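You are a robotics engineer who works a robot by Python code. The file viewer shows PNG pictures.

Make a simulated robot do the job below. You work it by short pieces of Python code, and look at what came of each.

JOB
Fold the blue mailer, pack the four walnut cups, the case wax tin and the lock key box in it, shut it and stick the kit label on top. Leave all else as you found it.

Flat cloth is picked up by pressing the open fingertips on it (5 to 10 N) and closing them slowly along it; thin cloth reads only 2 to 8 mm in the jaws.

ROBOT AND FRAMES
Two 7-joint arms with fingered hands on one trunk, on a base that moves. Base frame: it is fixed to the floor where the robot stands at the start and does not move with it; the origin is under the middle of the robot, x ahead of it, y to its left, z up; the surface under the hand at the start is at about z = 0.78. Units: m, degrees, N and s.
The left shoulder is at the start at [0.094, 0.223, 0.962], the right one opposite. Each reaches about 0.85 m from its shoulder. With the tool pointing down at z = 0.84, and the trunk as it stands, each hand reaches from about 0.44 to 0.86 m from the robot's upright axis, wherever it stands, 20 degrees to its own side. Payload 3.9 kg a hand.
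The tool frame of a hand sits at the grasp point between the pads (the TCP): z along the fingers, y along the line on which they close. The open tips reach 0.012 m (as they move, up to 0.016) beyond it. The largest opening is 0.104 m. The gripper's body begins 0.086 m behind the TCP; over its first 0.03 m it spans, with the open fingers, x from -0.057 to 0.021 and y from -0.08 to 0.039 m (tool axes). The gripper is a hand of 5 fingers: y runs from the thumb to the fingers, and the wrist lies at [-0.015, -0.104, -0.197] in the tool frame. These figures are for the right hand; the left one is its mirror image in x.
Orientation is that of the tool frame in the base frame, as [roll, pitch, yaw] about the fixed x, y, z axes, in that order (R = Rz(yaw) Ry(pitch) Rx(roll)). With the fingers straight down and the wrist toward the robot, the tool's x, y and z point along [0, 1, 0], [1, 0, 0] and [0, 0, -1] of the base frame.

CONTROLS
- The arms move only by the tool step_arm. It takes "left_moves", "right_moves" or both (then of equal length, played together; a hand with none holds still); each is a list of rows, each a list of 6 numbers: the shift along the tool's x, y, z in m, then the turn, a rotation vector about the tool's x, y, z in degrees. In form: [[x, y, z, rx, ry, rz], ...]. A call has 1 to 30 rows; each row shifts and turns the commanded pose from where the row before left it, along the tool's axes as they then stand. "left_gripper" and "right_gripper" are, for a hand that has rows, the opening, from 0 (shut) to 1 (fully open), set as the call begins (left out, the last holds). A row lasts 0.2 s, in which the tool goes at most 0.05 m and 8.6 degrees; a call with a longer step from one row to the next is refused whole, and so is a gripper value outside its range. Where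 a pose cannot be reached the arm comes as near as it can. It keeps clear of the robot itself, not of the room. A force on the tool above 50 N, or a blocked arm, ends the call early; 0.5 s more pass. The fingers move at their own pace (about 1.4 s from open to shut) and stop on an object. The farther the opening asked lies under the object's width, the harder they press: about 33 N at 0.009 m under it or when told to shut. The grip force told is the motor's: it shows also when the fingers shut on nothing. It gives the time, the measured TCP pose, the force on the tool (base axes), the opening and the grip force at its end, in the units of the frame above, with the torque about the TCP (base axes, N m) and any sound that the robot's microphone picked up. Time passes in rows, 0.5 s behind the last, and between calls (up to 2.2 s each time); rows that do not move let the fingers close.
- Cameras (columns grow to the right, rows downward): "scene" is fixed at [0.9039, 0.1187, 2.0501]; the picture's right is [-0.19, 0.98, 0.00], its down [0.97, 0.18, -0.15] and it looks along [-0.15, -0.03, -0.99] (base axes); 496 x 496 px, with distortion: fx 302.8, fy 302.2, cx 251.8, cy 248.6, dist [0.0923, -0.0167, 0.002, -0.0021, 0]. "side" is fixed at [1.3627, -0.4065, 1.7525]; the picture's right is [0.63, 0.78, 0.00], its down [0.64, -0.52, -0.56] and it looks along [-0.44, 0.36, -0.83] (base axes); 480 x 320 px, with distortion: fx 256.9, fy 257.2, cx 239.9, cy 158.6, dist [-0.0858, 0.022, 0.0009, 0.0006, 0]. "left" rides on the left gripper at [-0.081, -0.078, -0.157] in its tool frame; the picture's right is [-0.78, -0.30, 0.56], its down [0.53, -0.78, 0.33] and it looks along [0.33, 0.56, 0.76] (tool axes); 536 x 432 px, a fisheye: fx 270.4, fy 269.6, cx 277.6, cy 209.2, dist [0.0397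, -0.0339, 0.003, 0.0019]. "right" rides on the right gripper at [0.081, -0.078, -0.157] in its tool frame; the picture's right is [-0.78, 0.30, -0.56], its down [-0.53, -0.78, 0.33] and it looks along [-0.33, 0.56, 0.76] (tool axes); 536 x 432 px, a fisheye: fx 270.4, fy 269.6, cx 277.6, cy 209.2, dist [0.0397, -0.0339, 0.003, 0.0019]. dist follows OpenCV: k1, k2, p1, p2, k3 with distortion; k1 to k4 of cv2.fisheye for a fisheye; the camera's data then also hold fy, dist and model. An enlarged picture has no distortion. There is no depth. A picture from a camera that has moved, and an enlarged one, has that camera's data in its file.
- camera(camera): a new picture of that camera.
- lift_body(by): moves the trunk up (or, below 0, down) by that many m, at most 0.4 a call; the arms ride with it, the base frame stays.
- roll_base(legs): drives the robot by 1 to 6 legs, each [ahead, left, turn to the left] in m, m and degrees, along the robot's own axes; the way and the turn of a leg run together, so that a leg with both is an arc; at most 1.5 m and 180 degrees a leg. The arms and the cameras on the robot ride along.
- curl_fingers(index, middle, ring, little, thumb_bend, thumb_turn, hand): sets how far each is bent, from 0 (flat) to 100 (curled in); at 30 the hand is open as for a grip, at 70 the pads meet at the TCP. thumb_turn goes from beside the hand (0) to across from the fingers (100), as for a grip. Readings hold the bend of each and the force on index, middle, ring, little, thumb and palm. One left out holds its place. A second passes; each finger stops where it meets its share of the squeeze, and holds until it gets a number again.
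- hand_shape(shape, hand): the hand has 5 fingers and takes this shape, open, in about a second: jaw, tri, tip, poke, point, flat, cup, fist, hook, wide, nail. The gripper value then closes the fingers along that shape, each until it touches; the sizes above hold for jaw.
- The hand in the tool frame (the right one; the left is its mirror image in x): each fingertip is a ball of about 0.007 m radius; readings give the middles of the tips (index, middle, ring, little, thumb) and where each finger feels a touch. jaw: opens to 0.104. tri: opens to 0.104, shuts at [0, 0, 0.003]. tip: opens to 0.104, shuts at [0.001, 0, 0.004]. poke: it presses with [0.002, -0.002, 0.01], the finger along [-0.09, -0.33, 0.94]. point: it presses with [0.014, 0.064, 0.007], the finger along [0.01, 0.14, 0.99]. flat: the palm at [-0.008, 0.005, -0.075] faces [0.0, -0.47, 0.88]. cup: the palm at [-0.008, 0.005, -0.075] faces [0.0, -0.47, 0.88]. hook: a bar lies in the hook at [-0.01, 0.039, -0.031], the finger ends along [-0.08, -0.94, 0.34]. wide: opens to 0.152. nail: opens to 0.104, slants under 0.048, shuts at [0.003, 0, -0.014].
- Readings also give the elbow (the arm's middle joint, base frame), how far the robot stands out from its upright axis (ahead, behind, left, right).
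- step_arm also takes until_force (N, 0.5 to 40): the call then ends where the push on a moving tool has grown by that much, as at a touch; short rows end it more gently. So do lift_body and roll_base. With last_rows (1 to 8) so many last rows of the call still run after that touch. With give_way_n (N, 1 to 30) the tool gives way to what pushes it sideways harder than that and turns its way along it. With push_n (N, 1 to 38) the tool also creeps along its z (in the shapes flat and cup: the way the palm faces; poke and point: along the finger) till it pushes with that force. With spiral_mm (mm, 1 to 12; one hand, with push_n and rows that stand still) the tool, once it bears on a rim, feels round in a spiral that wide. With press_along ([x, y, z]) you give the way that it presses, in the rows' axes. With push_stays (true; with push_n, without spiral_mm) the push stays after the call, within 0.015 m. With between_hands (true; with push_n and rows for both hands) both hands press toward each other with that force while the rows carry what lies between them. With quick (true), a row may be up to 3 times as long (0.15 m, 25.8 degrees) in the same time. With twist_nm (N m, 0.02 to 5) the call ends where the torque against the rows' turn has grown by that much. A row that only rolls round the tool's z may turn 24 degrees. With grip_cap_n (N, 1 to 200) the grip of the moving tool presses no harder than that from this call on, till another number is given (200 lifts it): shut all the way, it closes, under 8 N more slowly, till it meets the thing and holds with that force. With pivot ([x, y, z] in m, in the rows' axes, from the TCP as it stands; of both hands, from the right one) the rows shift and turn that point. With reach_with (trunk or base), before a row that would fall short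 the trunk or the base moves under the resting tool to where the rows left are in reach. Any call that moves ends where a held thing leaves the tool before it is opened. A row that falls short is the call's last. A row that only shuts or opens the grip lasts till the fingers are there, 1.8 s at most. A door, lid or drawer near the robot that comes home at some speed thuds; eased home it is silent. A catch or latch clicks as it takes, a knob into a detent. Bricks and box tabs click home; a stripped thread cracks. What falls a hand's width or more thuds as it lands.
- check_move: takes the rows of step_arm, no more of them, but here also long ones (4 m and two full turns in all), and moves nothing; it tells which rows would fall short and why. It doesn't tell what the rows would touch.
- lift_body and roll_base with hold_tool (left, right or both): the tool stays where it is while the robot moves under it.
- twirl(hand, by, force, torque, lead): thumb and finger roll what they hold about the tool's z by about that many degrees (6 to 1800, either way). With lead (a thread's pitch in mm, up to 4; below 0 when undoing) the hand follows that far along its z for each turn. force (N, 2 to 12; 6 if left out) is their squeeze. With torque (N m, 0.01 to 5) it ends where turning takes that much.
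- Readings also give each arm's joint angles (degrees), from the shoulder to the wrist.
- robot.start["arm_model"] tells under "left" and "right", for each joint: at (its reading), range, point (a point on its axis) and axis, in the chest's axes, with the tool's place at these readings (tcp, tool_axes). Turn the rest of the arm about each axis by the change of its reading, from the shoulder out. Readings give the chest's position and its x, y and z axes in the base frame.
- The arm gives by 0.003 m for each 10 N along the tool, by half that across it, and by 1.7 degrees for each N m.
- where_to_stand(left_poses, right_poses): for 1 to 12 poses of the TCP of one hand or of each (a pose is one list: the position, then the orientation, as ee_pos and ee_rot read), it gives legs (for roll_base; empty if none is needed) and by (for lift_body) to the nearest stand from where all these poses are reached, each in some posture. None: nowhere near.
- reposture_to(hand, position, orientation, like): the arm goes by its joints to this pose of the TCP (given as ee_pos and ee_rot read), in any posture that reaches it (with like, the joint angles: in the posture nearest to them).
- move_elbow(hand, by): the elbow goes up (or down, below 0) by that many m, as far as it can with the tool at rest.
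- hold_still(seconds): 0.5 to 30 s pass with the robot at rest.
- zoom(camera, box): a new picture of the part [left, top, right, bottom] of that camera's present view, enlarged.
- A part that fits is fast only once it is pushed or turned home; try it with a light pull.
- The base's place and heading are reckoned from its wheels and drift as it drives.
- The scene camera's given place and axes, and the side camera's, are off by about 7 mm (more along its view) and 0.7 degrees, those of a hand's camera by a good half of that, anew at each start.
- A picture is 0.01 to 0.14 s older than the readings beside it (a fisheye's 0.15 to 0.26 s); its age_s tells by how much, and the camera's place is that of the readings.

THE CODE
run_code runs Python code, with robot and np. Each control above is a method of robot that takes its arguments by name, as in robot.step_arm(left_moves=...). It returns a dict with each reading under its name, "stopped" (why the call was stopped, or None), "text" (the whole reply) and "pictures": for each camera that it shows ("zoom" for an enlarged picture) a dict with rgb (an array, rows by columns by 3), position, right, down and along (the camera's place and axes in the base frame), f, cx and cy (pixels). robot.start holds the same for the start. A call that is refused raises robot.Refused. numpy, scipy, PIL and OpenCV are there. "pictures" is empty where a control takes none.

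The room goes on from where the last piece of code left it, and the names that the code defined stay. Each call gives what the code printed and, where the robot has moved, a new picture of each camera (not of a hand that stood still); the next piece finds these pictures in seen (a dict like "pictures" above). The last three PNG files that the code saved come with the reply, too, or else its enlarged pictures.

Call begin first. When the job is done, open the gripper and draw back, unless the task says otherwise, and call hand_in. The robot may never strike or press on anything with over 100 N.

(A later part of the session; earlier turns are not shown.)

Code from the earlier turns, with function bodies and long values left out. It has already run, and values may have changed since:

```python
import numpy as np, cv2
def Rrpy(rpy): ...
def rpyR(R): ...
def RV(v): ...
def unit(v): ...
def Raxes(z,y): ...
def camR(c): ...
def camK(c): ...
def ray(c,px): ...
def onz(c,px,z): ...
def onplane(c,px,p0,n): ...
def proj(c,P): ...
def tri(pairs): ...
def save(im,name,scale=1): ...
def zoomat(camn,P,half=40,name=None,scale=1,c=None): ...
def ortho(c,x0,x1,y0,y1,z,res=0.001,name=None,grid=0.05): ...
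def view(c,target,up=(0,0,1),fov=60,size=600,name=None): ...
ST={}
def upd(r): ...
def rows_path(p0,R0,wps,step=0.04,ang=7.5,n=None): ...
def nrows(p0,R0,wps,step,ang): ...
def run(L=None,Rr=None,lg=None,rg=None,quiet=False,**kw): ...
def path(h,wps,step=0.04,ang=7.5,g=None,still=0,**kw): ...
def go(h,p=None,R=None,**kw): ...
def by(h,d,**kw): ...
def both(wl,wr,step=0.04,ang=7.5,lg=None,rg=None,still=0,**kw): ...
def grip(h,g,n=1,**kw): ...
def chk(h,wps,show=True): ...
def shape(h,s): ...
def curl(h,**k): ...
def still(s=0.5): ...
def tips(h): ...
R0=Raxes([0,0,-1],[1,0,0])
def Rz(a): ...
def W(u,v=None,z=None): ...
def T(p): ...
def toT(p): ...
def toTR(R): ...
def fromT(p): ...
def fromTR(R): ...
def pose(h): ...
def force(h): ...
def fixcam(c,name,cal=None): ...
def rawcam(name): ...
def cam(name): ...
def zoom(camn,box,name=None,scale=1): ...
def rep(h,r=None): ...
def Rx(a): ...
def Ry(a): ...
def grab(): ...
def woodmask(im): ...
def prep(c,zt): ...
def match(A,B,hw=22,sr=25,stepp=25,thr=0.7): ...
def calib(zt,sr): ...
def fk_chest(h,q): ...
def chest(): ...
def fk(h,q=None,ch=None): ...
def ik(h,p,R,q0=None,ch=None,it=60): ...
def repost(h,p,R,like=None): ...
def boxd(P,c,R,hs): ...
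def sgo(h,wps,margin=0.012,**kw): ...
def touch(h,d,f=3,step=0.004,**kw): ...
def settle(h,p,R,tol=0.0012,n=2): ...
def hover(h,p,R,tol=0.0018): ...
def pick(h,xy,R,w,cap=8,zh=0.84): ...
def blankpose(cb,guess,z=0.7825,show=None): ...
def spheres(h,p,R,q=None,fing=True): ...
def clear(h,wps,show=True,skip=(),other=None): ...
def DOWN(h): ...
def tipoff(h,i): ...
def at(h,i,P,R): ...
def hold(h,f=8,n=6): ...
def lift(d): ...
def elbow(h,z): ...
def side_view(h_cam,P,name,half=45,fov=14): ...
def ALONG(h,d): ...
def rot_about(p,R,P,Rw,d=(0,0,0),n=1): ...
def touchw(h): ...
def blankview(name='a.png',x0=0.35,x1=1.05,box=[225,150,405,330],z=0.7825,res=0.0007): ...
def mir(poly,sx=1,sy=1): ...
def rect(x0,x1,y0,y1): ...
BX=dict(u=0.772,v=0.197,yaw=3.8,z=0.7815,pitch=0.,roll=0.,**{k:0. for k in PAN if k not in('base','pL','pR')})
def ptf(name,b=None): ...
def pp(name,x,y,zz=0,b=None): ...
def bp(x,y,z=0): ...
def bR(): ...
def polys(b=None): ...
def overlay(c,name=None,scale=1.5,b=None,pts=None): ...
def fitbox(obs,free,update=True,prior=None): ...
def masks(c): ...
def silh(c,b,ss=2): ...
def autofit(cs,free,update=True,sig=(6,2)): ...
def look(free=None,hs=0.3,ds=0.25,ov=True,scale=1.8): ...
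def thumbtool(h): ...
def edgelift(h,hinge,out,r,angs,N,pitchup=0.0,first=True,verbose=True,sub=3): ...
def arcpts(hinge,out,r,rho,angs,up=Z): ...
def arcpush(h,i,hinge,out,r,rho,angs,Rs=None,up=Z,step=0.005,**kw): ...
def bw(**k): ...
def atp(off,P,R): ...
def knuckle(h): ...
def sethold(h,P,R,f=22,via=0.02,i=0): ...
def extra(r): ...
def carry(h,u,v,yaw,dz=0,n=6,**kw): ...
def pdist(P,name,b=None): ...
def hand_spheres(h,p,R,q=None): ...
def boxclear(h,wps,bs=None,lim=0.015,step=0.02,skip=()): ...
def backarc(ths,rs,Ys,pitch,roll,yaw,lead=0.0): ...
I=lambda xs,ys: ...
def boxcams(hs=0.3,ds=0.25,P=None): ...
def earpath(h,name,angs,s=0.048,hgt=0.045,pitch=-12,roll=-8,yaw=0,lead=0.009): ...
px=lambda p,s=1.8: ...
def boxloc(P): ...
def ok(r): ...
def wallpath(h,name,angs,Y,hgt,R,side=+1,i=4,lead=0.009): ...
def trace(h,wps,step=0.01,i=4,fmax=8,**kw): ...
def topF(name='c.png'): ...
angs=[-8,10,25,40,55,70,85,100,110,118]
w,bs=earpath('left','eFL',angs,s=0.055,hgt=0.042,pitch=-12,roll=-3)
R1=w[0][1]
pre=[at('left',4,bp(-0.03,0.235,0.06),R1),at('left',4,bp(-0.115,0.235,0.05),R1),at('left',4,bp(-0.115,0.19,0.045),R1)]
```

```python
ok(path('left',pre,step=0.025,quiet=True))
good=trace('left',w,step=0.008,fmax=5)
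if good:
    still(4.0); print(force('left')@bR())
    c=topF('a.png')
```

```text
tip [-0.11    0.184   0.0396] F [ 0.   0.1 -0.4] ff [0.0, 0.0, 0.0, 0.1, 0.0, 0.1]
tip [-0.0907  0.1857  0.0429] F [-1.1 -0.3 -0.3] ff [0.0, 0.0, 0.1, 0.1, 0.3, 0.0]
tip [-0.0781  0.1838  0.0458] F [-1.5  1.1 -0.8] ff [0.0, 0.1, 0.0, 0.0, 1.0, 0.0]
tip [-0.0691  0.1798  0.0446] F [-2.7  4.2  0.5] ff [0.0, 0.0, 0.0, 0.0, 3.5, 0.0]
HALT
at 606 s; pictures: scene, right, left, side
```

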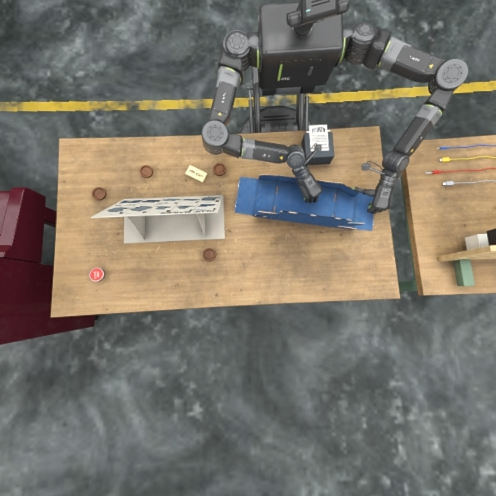

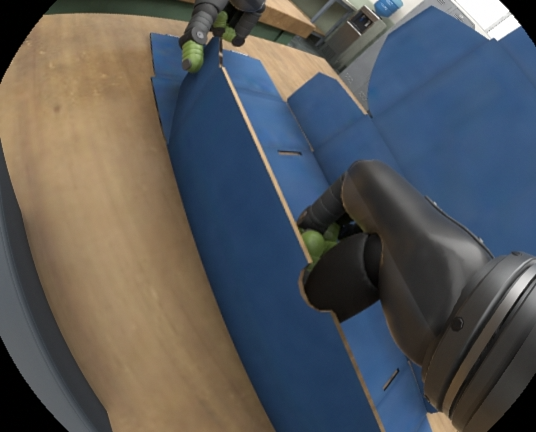

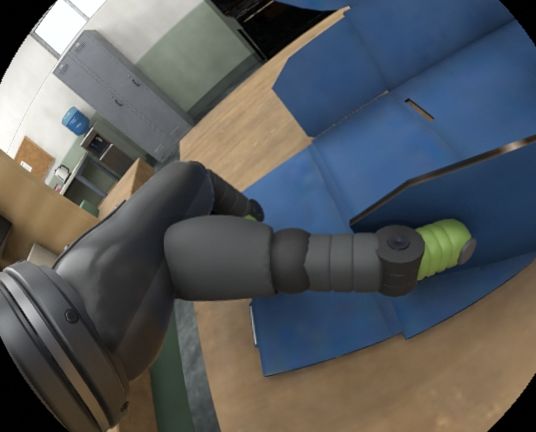

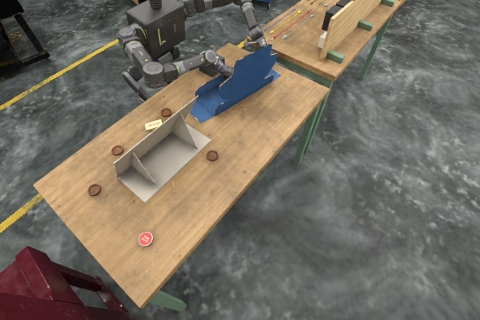

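```python
still(1.0); print(force('left')@bR(),ST['left_finger forces'],touchw('left')[4],boxloc(tips('left')[4]))
BX.update(F=92,eFL=33)
c=topF('a.png'); c2=cam('right'); overlay(c2,'b.png',1.8); c3=cam('left'); overlay(c3,'c.png',1.8)
```

```text
[-3.2035  2.1512 -0.1   ] [0.0, 0.1, 0.0, 0.1, 3.6, 0.1] [0.4877 0.3499 0.8257] [-0.0691  0.18    0.0448]
at 607 s; pictures: scene, side, a.png, b.png, c.png
```

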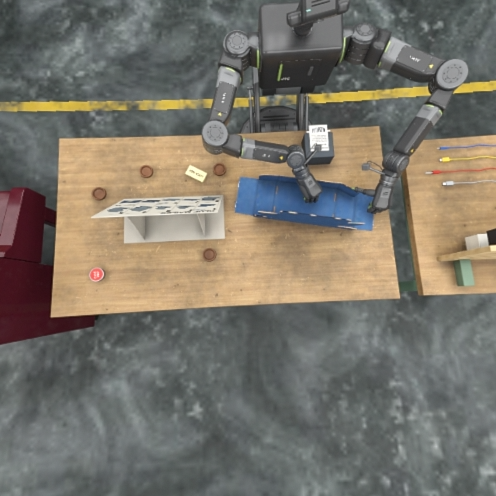

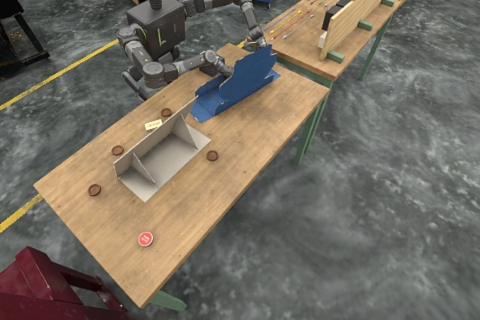

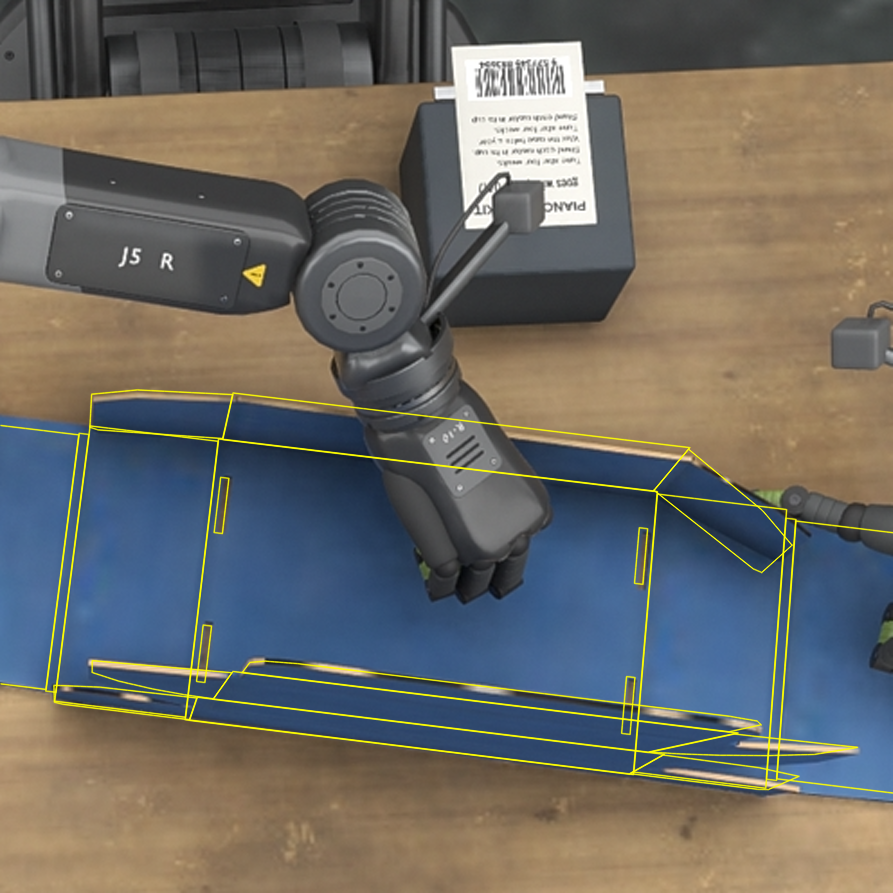

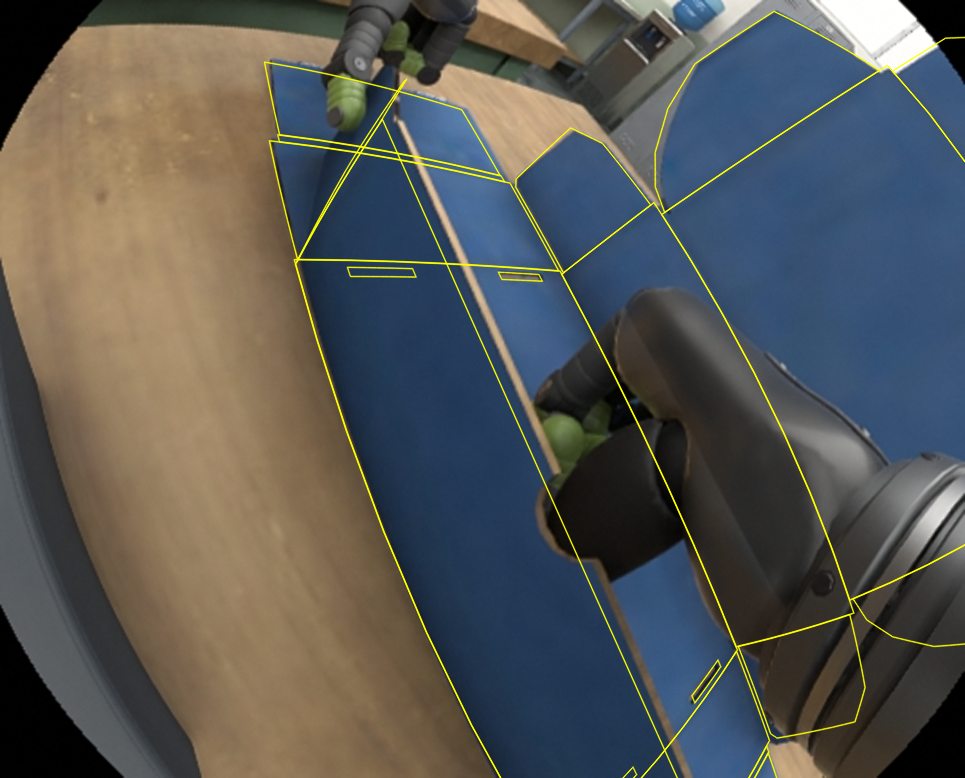

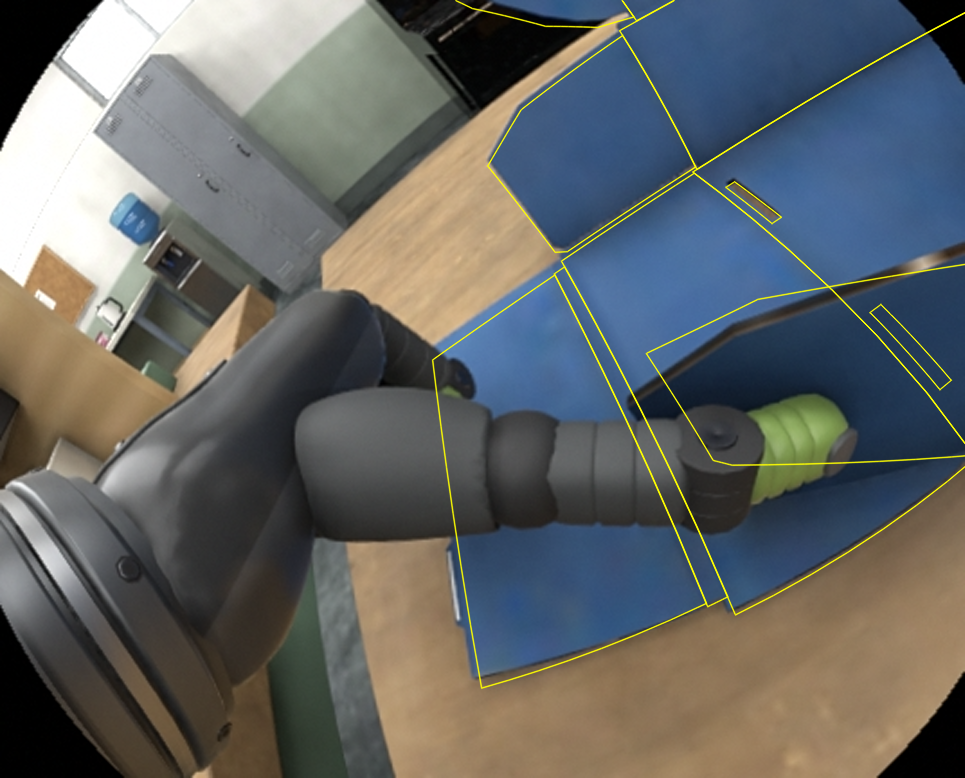

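```python
BX.update(F=93.5)
angs=[30,37,45,55,70,85,100,110,118]
w,bs=earpath('left','eFL',angs,s=0.056,hgt=0.040,pitch=-12,roll=-3)
good=trace('left',w,step=0.008,fmax=6)
if good:
    still(4.0); print(force('left')@bR())
BX['eFL']=118 if good else 40
c=topF('a.png'); rep('right')
```

```text
tip [-0.0672  0.1796  0.0427] F [-5.   2.   3.7] ff [0.0, 0.0, 0.0, 0.0, 6.3, 0.1]
HALT
R p=[0.4908 0.1934 0.793 ] z=[ 0.13  0.1  -0.99] y=[0.81 0.57 0.16] F=[-4.5 -5.5 25.7] w=0.0000 g=0.0 ff=[25.4, 0.1, 0.0, 0.0, 0.2, 0.0] q=[ 96  21 -97 101  45 -54  62]
at 607 s; pictures: scene, left, side, a.png
```

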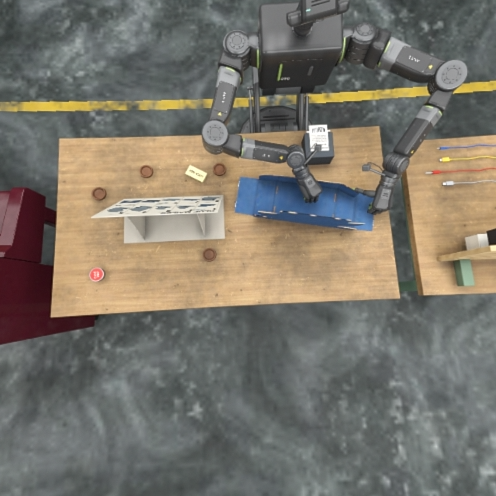

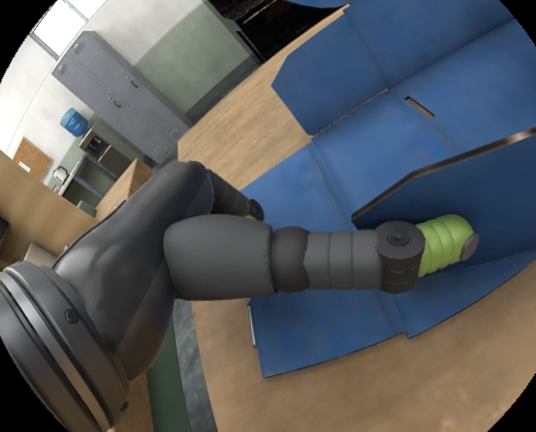

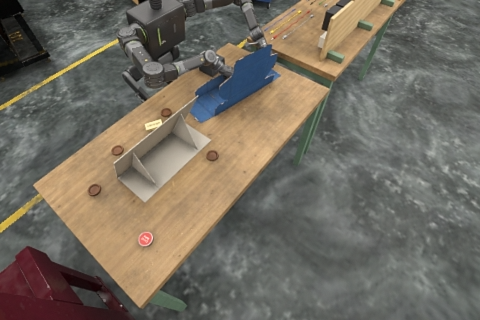

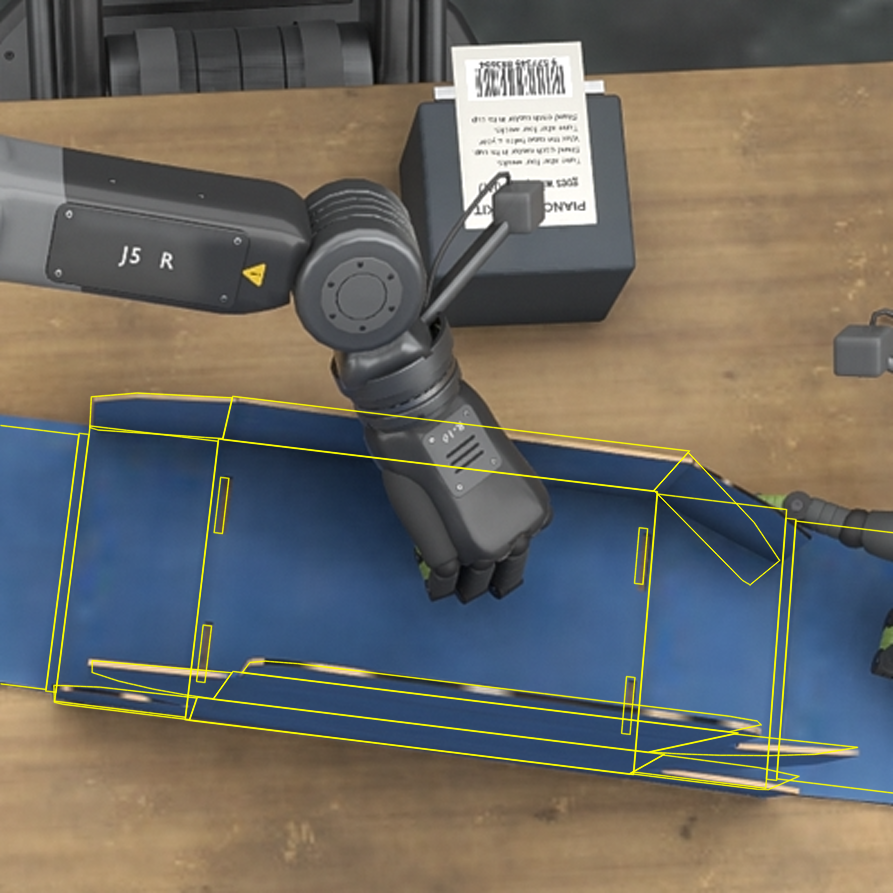

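```python
R1=pose('left')[1]
w=[at('left',4,bp(*q),R1) for q in[(-0.067,0.178,0.048),(-0.062,0.175,0.052),(-0.056,0.171,0.055),(-0.048,0.164,0.057)]]
good=trace('left',w,step=0.005,fmax=6.5)
c=topF('a.png')
```

```text
tip [-0.0658  0.1806  0.0451] F [-4.6  3.2  1.6] ff [0.0, 0.0, 0.0, 0.1, 4.8, 0.0]
tip [-0.0664  0.1809  0.0447] F [-6.3  5.   0.2] ff [0.0, 0.1, 0.0, 0.0, 8.2, 0.1]
HALT
at 609 s; pictures: scene, left, side, a.png
```

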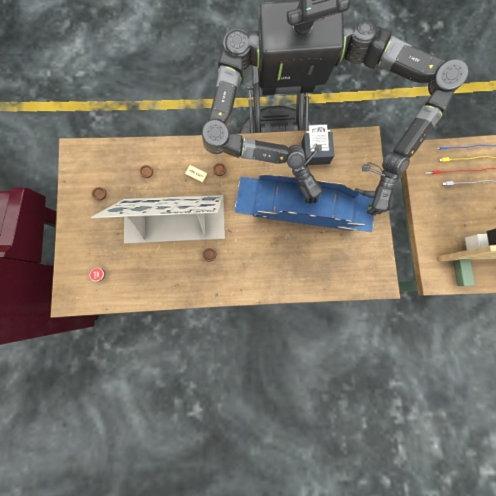

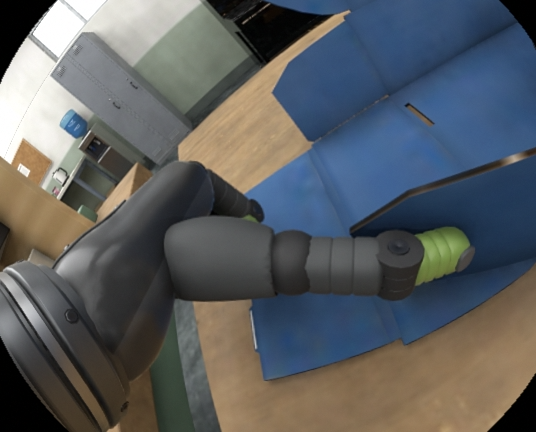

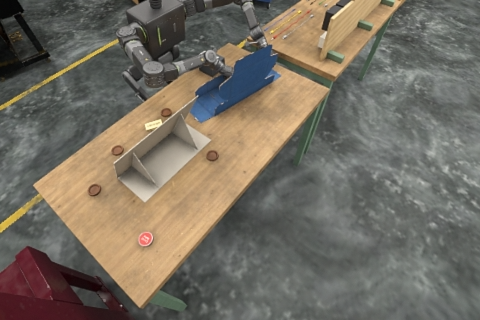

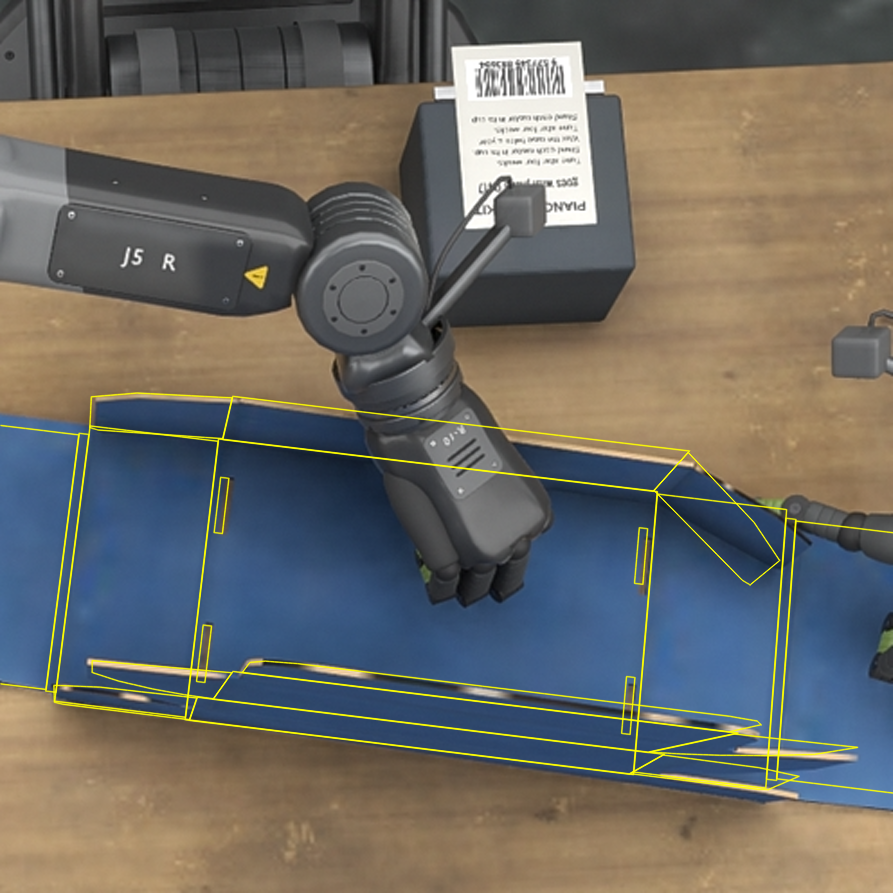

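```python
R1=pose('left')[1]
ok(path('left',[at('left',4,bp(-0.085,0.187,0.045),R1),at('left',4,bp(-0.115,0.19,0.045),R1)],step=0.01,quiet=True))
src='''
def tilthold(h,axis,deg,f=25,n=6):
    p,R=pose(h); P=tips(h)[0]; Q=RV(np.array(axis)*deg/n); w=[]
    for k in range(n): p=P+Q@(p-P); R=Q@R; w.append((p,R))
    rows=rows_path(*pose(h),w)+[[0]*6]*3
    return run(**{('L' if h=='left' else 'Rr'):rows},push_n=f,press_along=DOWN(h),push_stays=True)
'''
open('lib9.py','a').write(src); exec(src)
print(boxloc(tips('right')[0]))
tilthold('right',bR()@[0,1,0],-9)
BX.update(F=86,eFL=8)
cs=look(['u','v','yaw','F','B','lid'])
c2=cam('right'); overlay(c2,'c.png',1.8)
```

```text
[-0.0283  0.0286  0.0085]
R p=[0.4922 0.1944 0.7928] z=[ 0.28  0.07 -0.96] y=[0.78 0.57 0.27] F=[-0.6 -4.  26.4] w=0.0000 g=0.1 ff=[25.4, 0.0, 0.0, 0.1, 0.6, 0.0] q=[ 94  21 -98 106  30 -58  67]
{'u': 0.5197, 'v': 0.165, 'yaw': -12.0, 'F': 86.7, 'B': 85.0, 'lid': -6.2}
at 613 s; pictures: scene, right, left, side, a.png, b.png, c.png
```

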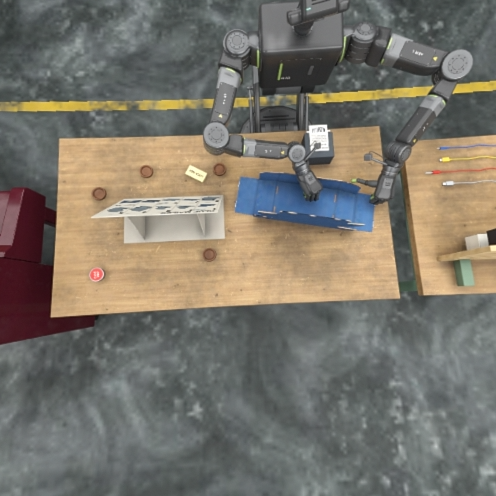

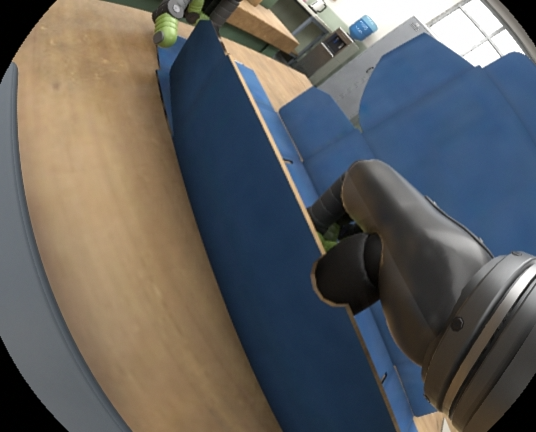

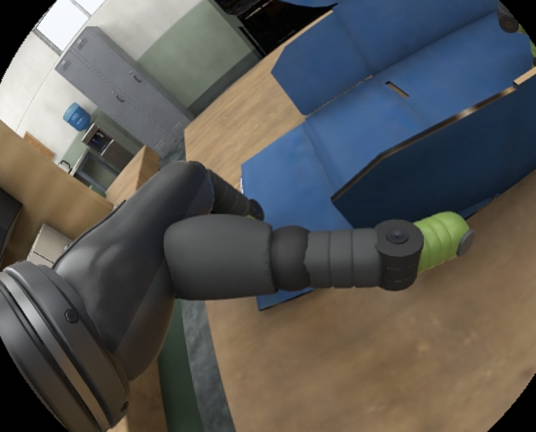

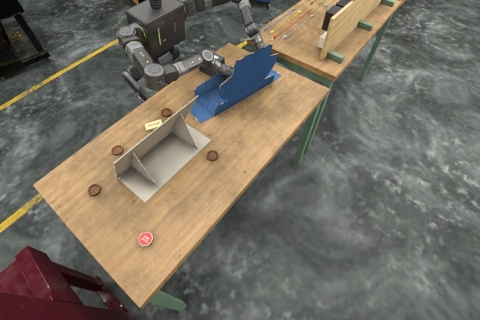

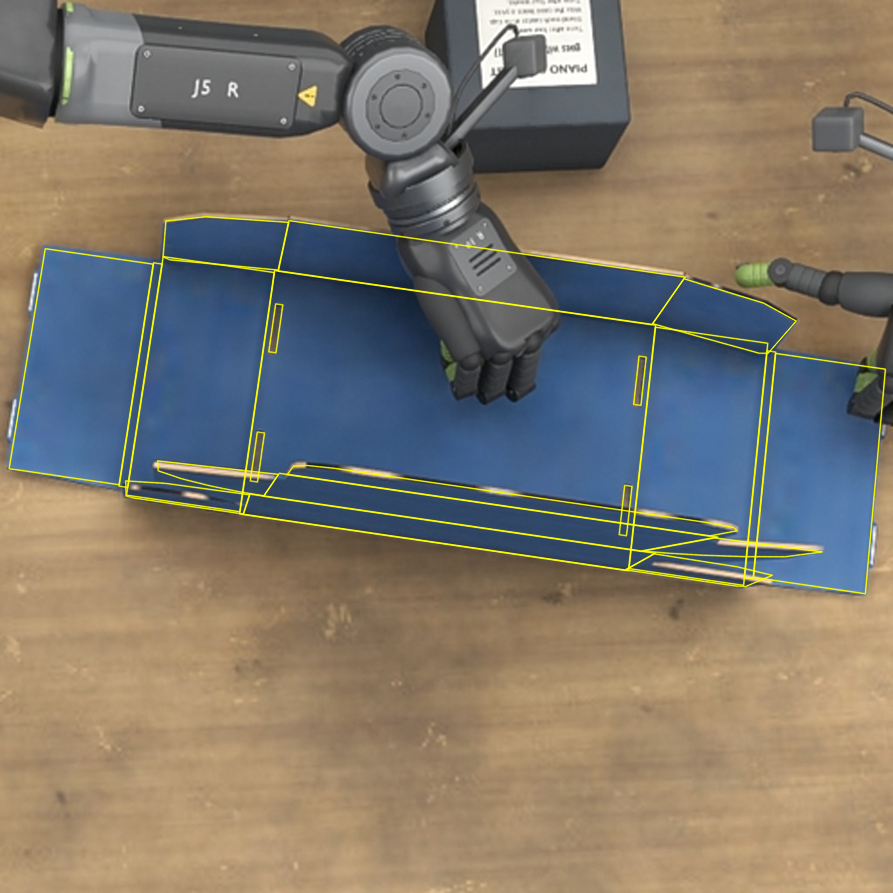

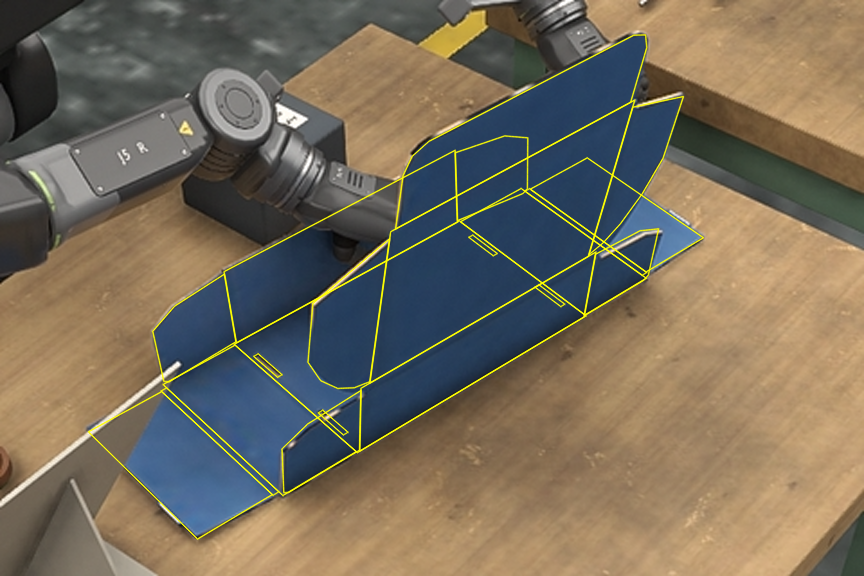

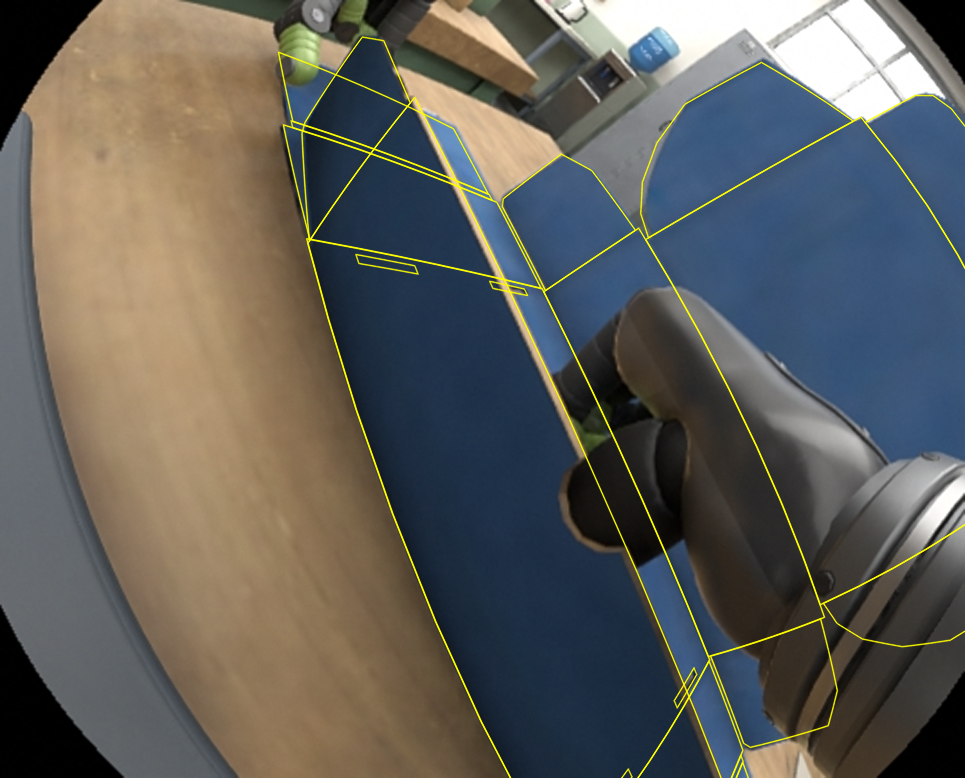

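```python
angs=[0,15,30,42,55,70,85,100,110,118]
w,bs=earpath('left','eFL',angs,s=0.055,hgt=0.042,pitch=-12,roll=-3)
clear('left',w)
good=trace('left',w,step=0.008,fmax=5)
if good:
    still(3.0); print(force('left')@bR()); BX['eFL']=118
c=topF('a.png'); rep('right')
```

```text
left clear {'table': (0.035, 'thumb')} ik err 0.000 0.0 [ 106.   50. -115.   94.   49.  -31.   62.]
tip [-0.1001  0.1862  0.0433] F [ 0.1 -0.7  0.2] ff [0.0, 0.0, 0.0, 0.0, 0.0, 0.0]
tip [-0.0847  0.1868  0.0425] F [-0.8 -1.  -0.7] ff [0.0, 0.1, 0.0, 0.0, 0.4, 0.0]
tip [-0.071   0.1826  0.045 ] F [-2.1 -0.6 -0.1] ff [0.0, 0.0, 0.1, 0.0, 1.0, 0.1]
tip [-0.0623  0.1772  0.0442] F [-1.   0.5 -0.4] ff [0.1, 0.0, 0.0, 0.1, 1.3, 0.0]
tip [-0.0514  0.1687  0.0465] F [-1.7  0.9  1.1] ff [0.1, 0.1, 0.1, 0.1, 1.1, 0.0]
tip [-0.0423  0.156   0.0465] F [-0.7  0.8  0.5] ff [0.0, 0.1, 0.1, 0.0, 1.0, 0.1]
tip [-0.0367  0.1448  0.0462] F [-1.   0.3  0. ] ff [0.0, 0.0, 0.0, 0.0, 1.1, 0.1]
tip [-0.0355  0.1306  0.0461] F [-0.2  1.1 -0.8] ff [0.0, 0.1, 0.0, 0.1, 0.9, 0.0]
tip [-0.0353  0.1185  0.0446] F [-0.4  0.  -0.1] ff [0.0, 0.0, 0.1, 0.0, 0.9, 0.0]
tip [-0.0376  0.1133  0.045 ] F [ 0.6  0.5 -0.2] ff [0.1, 0.0, 0.0, 0.0, 0.9, 0.0]
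[-0.7021 -0.0843  0.2   ]
R p=[0.4915 0.1937 0.792 ] z=[ 0.28  0.07 -0.96] y=[0.77 0.57 0.27] F=[-4.  -5.3 27. ] w=0.0000 g=0.1 ff=[26.2, 0.0, 0.0, 0.0, 0.6, 0.0] q=[ 94  21 -98 106  30 -58  67]
at 624 s; pictures: scene, left, side, a.png
```

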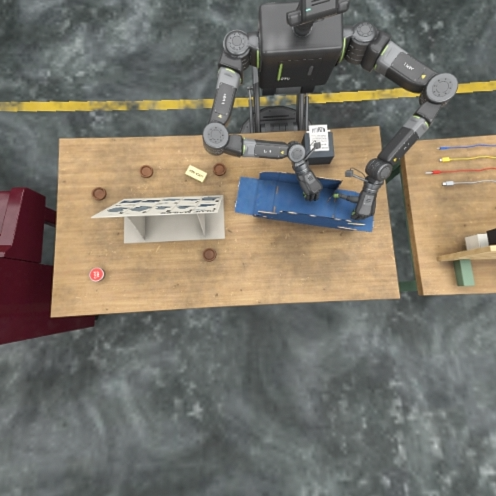

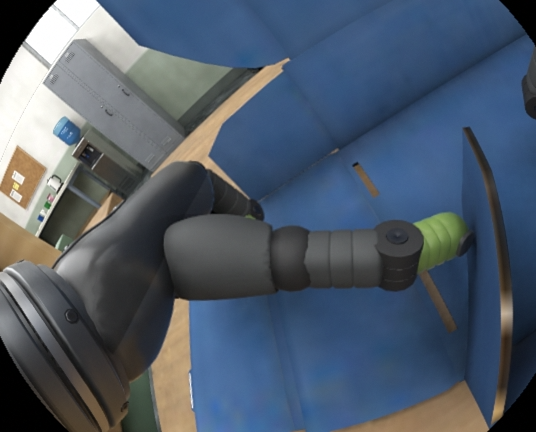

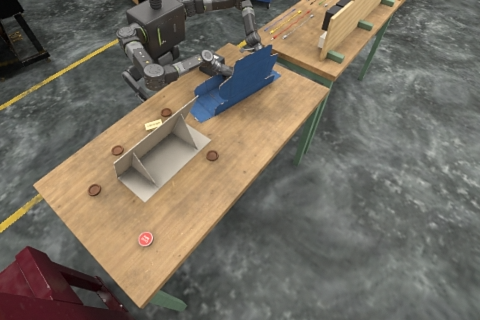

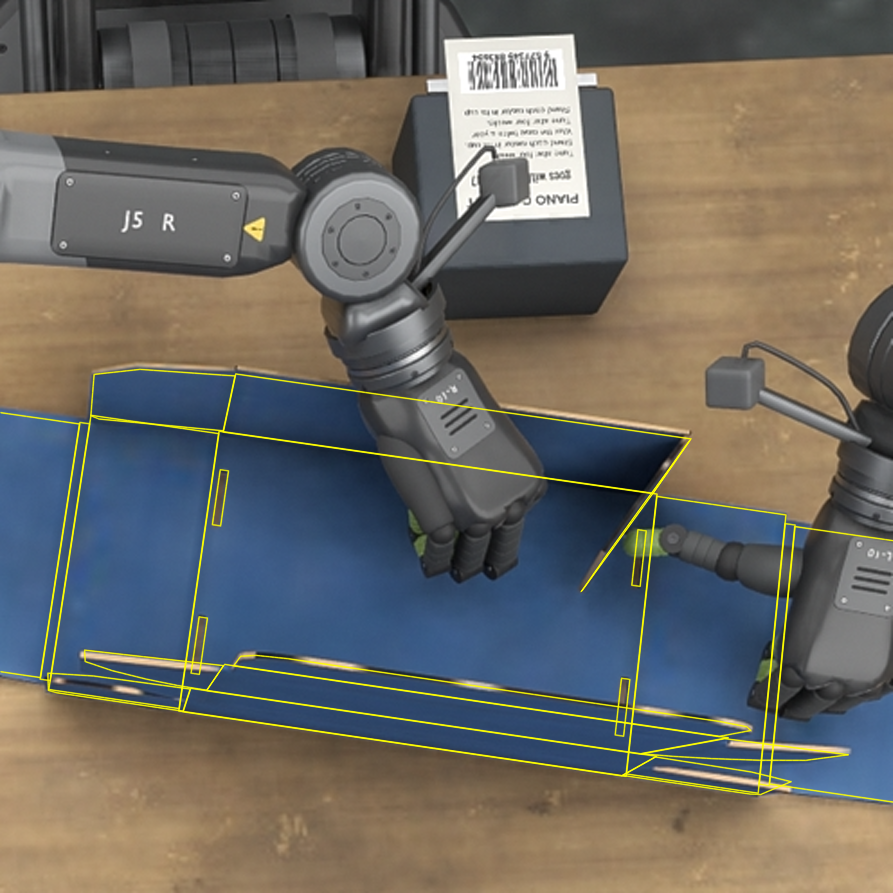

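```python
w,bs=earpath('left','eFL',[105,92,80,65],s=0.055,hgt=0.042,pitch=-12,roll=-3)
trace('left',w,step=0.01,fmax=5)
ok(path('left',[at('left',4,bp(-0.045,0.20,0.048),w[0][1])],step=0.02,quiet=True))
BX['eFL']=88
c=topF('a.png'); c3=cam('left'); overlay(c3,'b.png',1.8)
```

```text
tip [-0.0345  0.1232  0.0442] F [0.8 0.6 0.2] ff [0.1, 0.0, 0.0, 0.0, 0.5, 0.1]
tip [-0.0335  0.1386  0.0468] F [-0.3  0.7  0.1] ff [0.0, 0.1, 0.0, 0.0, 0.0, 0.1]
tip [-0.0375  0.1499  0.0462] F [ 0.9 -0.6 -0.3] ff [0.1, 0.0, 0.1, 0.0, 0.0, 0.0]
tip [-0.0433  0.1645  0.0439] F [-0.1  0.1  0.9] ff [0.1, 0.1, 0.0, 0.1, 0.0, 0.0]
at 628 s; pictures: scene, left, side, a.png, b.png
```

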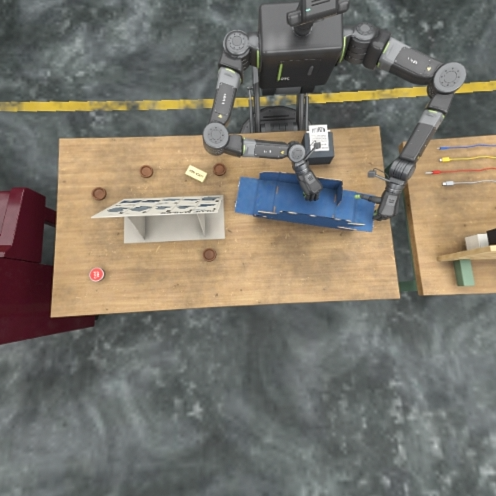

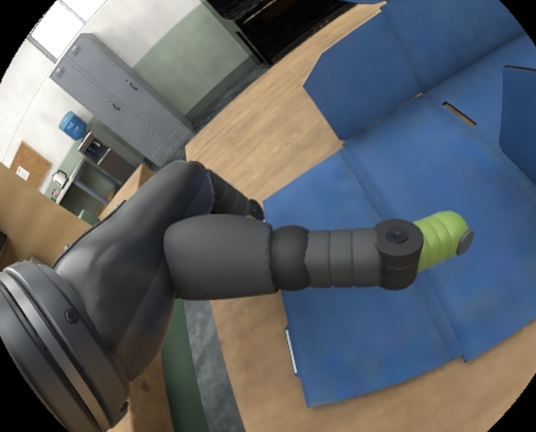

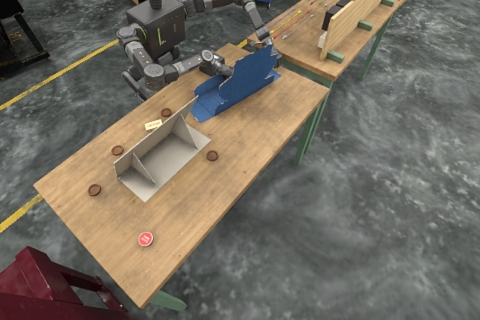

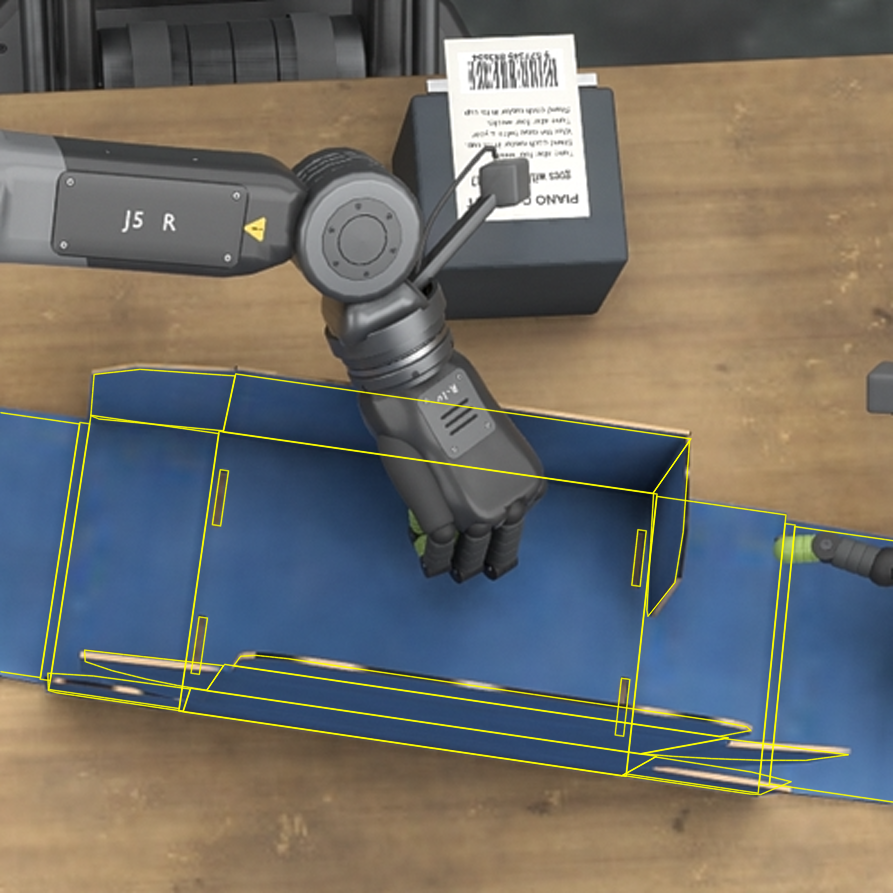

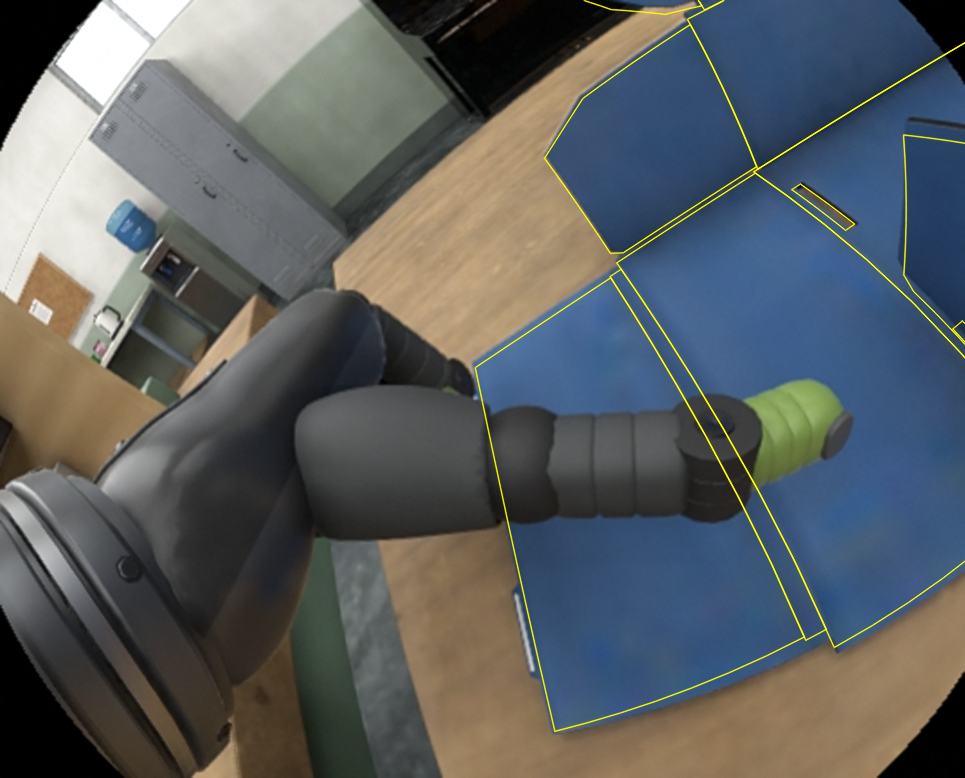

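```python
BX.update(eFL=87,F=86)
for yw,pt,X in((20,0,0.04),(20,5,0.035),(10,0,0.042)):
    Rh=Rz(yw)@Ry(pt)@R0; w=[at('right',0,bp(X-0.02,0.0,0.04),Rh),at('right',0,bp(X,0.0,0.009),Rh)]
    print(yw,pt,X); clear('right',w); boxclear('right',w,BX,lim=0.02,skip=('base',))
angs=[-15,0,15,30,42,55,70,85,100,110,118]
for rl,yw in((-3,0),(-10,0),(-10,15),(-6,25)):
    w,bs=earpath('left','eBL',angs,s=0.055,hgt=0.042,pitch=-12,roll=rl,yaw=yw)
    R1=w[0][1]; pre=[at('left',4,bp(0.0,0.24,0.048),R1),at('left',4,bp(0.12,0.24,0.045),R1)]
    print(rl,yw); clear('left',pre+w,other=at('right',0,bp(0.04,0,0.009),Rz(20)@R0)); boxclear('left',pre+w,[BX]*2+bs)
```

```text
20 0 0.04
right clear {'disp': (0.043, 'cam'), 'table': (0.047, 'thumb')} ik err 0.000 0.0 [ 98.  17. -95.  84.  58. -61.  57.]
right box {'F:thumb': (0.014, 0), 'B:f2': (0.008, 1), 'B:f3': (0.008, 1), 'lid:f2': (0.008, 1), 'lid:f3': (0.007, 1), 'B:palm': (0.015, 1), 'B:f0': (0.009, 1), 'B:f1': (0.013, 1), 'lid:palm': (0.009, 1), 'lid:f1': (0.014, 1)}
20 5 0.035
right clear {'disp': (0.043, 'cam'), 'table': (0.047, 'thumb')} ik err 0.000 0.0 [ 99.  15. -94.  80.  65. -63.  52.]
right box {'F:thumb': (0.015, 0), 'lid:palm': (0.007, 1), 'lid:f2': (0.006, 1), 'lid:f3': (0.005, 1), 'B:palm': (0.012, 1), 'B:f0': (0.011, 1), 'B:f1': (0.013, 1), 'B:f2': (0.008, 1), 'B:f3': (0.007, 1), 'lid:f1': (0.013, 1)}
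10 0 0.042
right clear {'disp': (0.043, 'cam'), 'table': (0.047, 'thumb')} ik err 0.000 0.0 [ 97.  15. -93.  83.  53. -68.  67.]
right box {'F:thumb': (0.014, 0), 'B:f0': (0.003, 1), 'B:f2': (0.008, 1), 'lid:f0': (0.015, 1), 'lid:f2': (0.007, 1), 'B:palm': (0.017, 1), 'B:f1': (0.01, 1), 'B:f3': (0.011, 1), 'lid:palm': (0.011, 1), 'lid:f1': (0.011, 1), 'lid:f3': (0.01, 1)}
-3 0
left clear {'table': (0.033, 'thumb')} ik err 0.075 9.0 [ 93.   6. -96.   2. 121. -47. -29.]
left box {'eBL:tip': (-0.004, 2), 'eBL:thumb': (-0.007, 2)}
-10 0
left clear {'nb': (0.046, 'palm'), 'table': (0.021, 'thumb')} ik err 0.021 2.4 [ 112.   32. -134.   70.   94.  -10.   37.]
left box {'eBL:tip': (-0.004, 2), 'eBL:thumb': (-0.007, 2)}
-10 15
left clear {'nb': (0.036, 'palm'), 'table': (0.021, 'thumb')} ik err 0.000 0.0 [ 106.   40. -119.   82.   48.  -31.   81.]
left box {'eBL:tip': (-0.004, 2), 'eBL:thumb': (-0.01, 2), 'iL:f2': (0.013, 11)}
-6 25
left clear {'nb': (0.036, 'palm'), 'table': (0.028, 'thumb')} ik err 0.000 0.0 [ 106.   41. -115.   89.   41.  -48.   91.]
left box {'eBL:tip': (-0.004, 2), 'eBL:thumb': (-0.011, 3)}
at 628 s; pictures: none, as the robot has not moved
```

```python
tilthold('right',bR()@[0,1,0],9,f=12)
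Rh=Rz(18)@Ry(0)@R0
by('right',[0,0,0.010],step=0.002,quiet=True)
ok(path('right',[at('right',0,bp(0.0,0.01,0.04),pose('right')[1]),at('right',0,bp(0.03,0.0,0.04),Rh)],step=0.02,quiet=True))
sethold('right',bp(0.042,0.0,0.0015),Rh,f=24)
print(boxloc(tips('right')[0]),ST['right_finger forces'])
cs=look(['u','v','yaw','F','B','lid'])
c2=cam('right'); overlay(c2,'c.png',1.8)
```

```text
R p=[0.4937 0.1936 0.7923] z=[ 0.13  0.09 -0.99] y=[0.81 0.56 0.15] F=[-1.8 -2.9 13.7] w=0.0000 g=0.0 ff=[13.4, 0.0, 0.0, 0.0, 0.0, 0.0] q=[ 96  21 -96 101  45 -55  61]
right clear {} ik err 0.000 0.0 [ 99.  17. -95.  84.  59. -63.  58.]
   STOPPED: stopped in row 9 (right hand): the force on the tool changed by as much as was asked; the commanded pose now lies on the row's line, as far along as the tool got
R p=[0.5665 0.1523 0.793 ] z=[ 0.02  0.01 -1.  ] y=[0.95 0.31 0.02] F=[-0.4 -4.6 24.7] w=0.0000 g=0.1 ff=[24.3, 0.0, 0.0, 0.0, 0.0, 0.0] q=[ 98  17 -95  83  56 -60  60]
[0.5619 0.1548 0.7907]
[ 0.0434 -0.0012  0.0092] [24.3, 0.0, 0.0, 0.0, 0.0, 0.0]
{'u': 0.5198, 'v': 0.1651, 'yaw': -12.0, 'F': 89.3, 'B': 85.0, 'lid': -6.2}
at 639 s; pictures: scene, right, side, a.png, b.png, c.png
```

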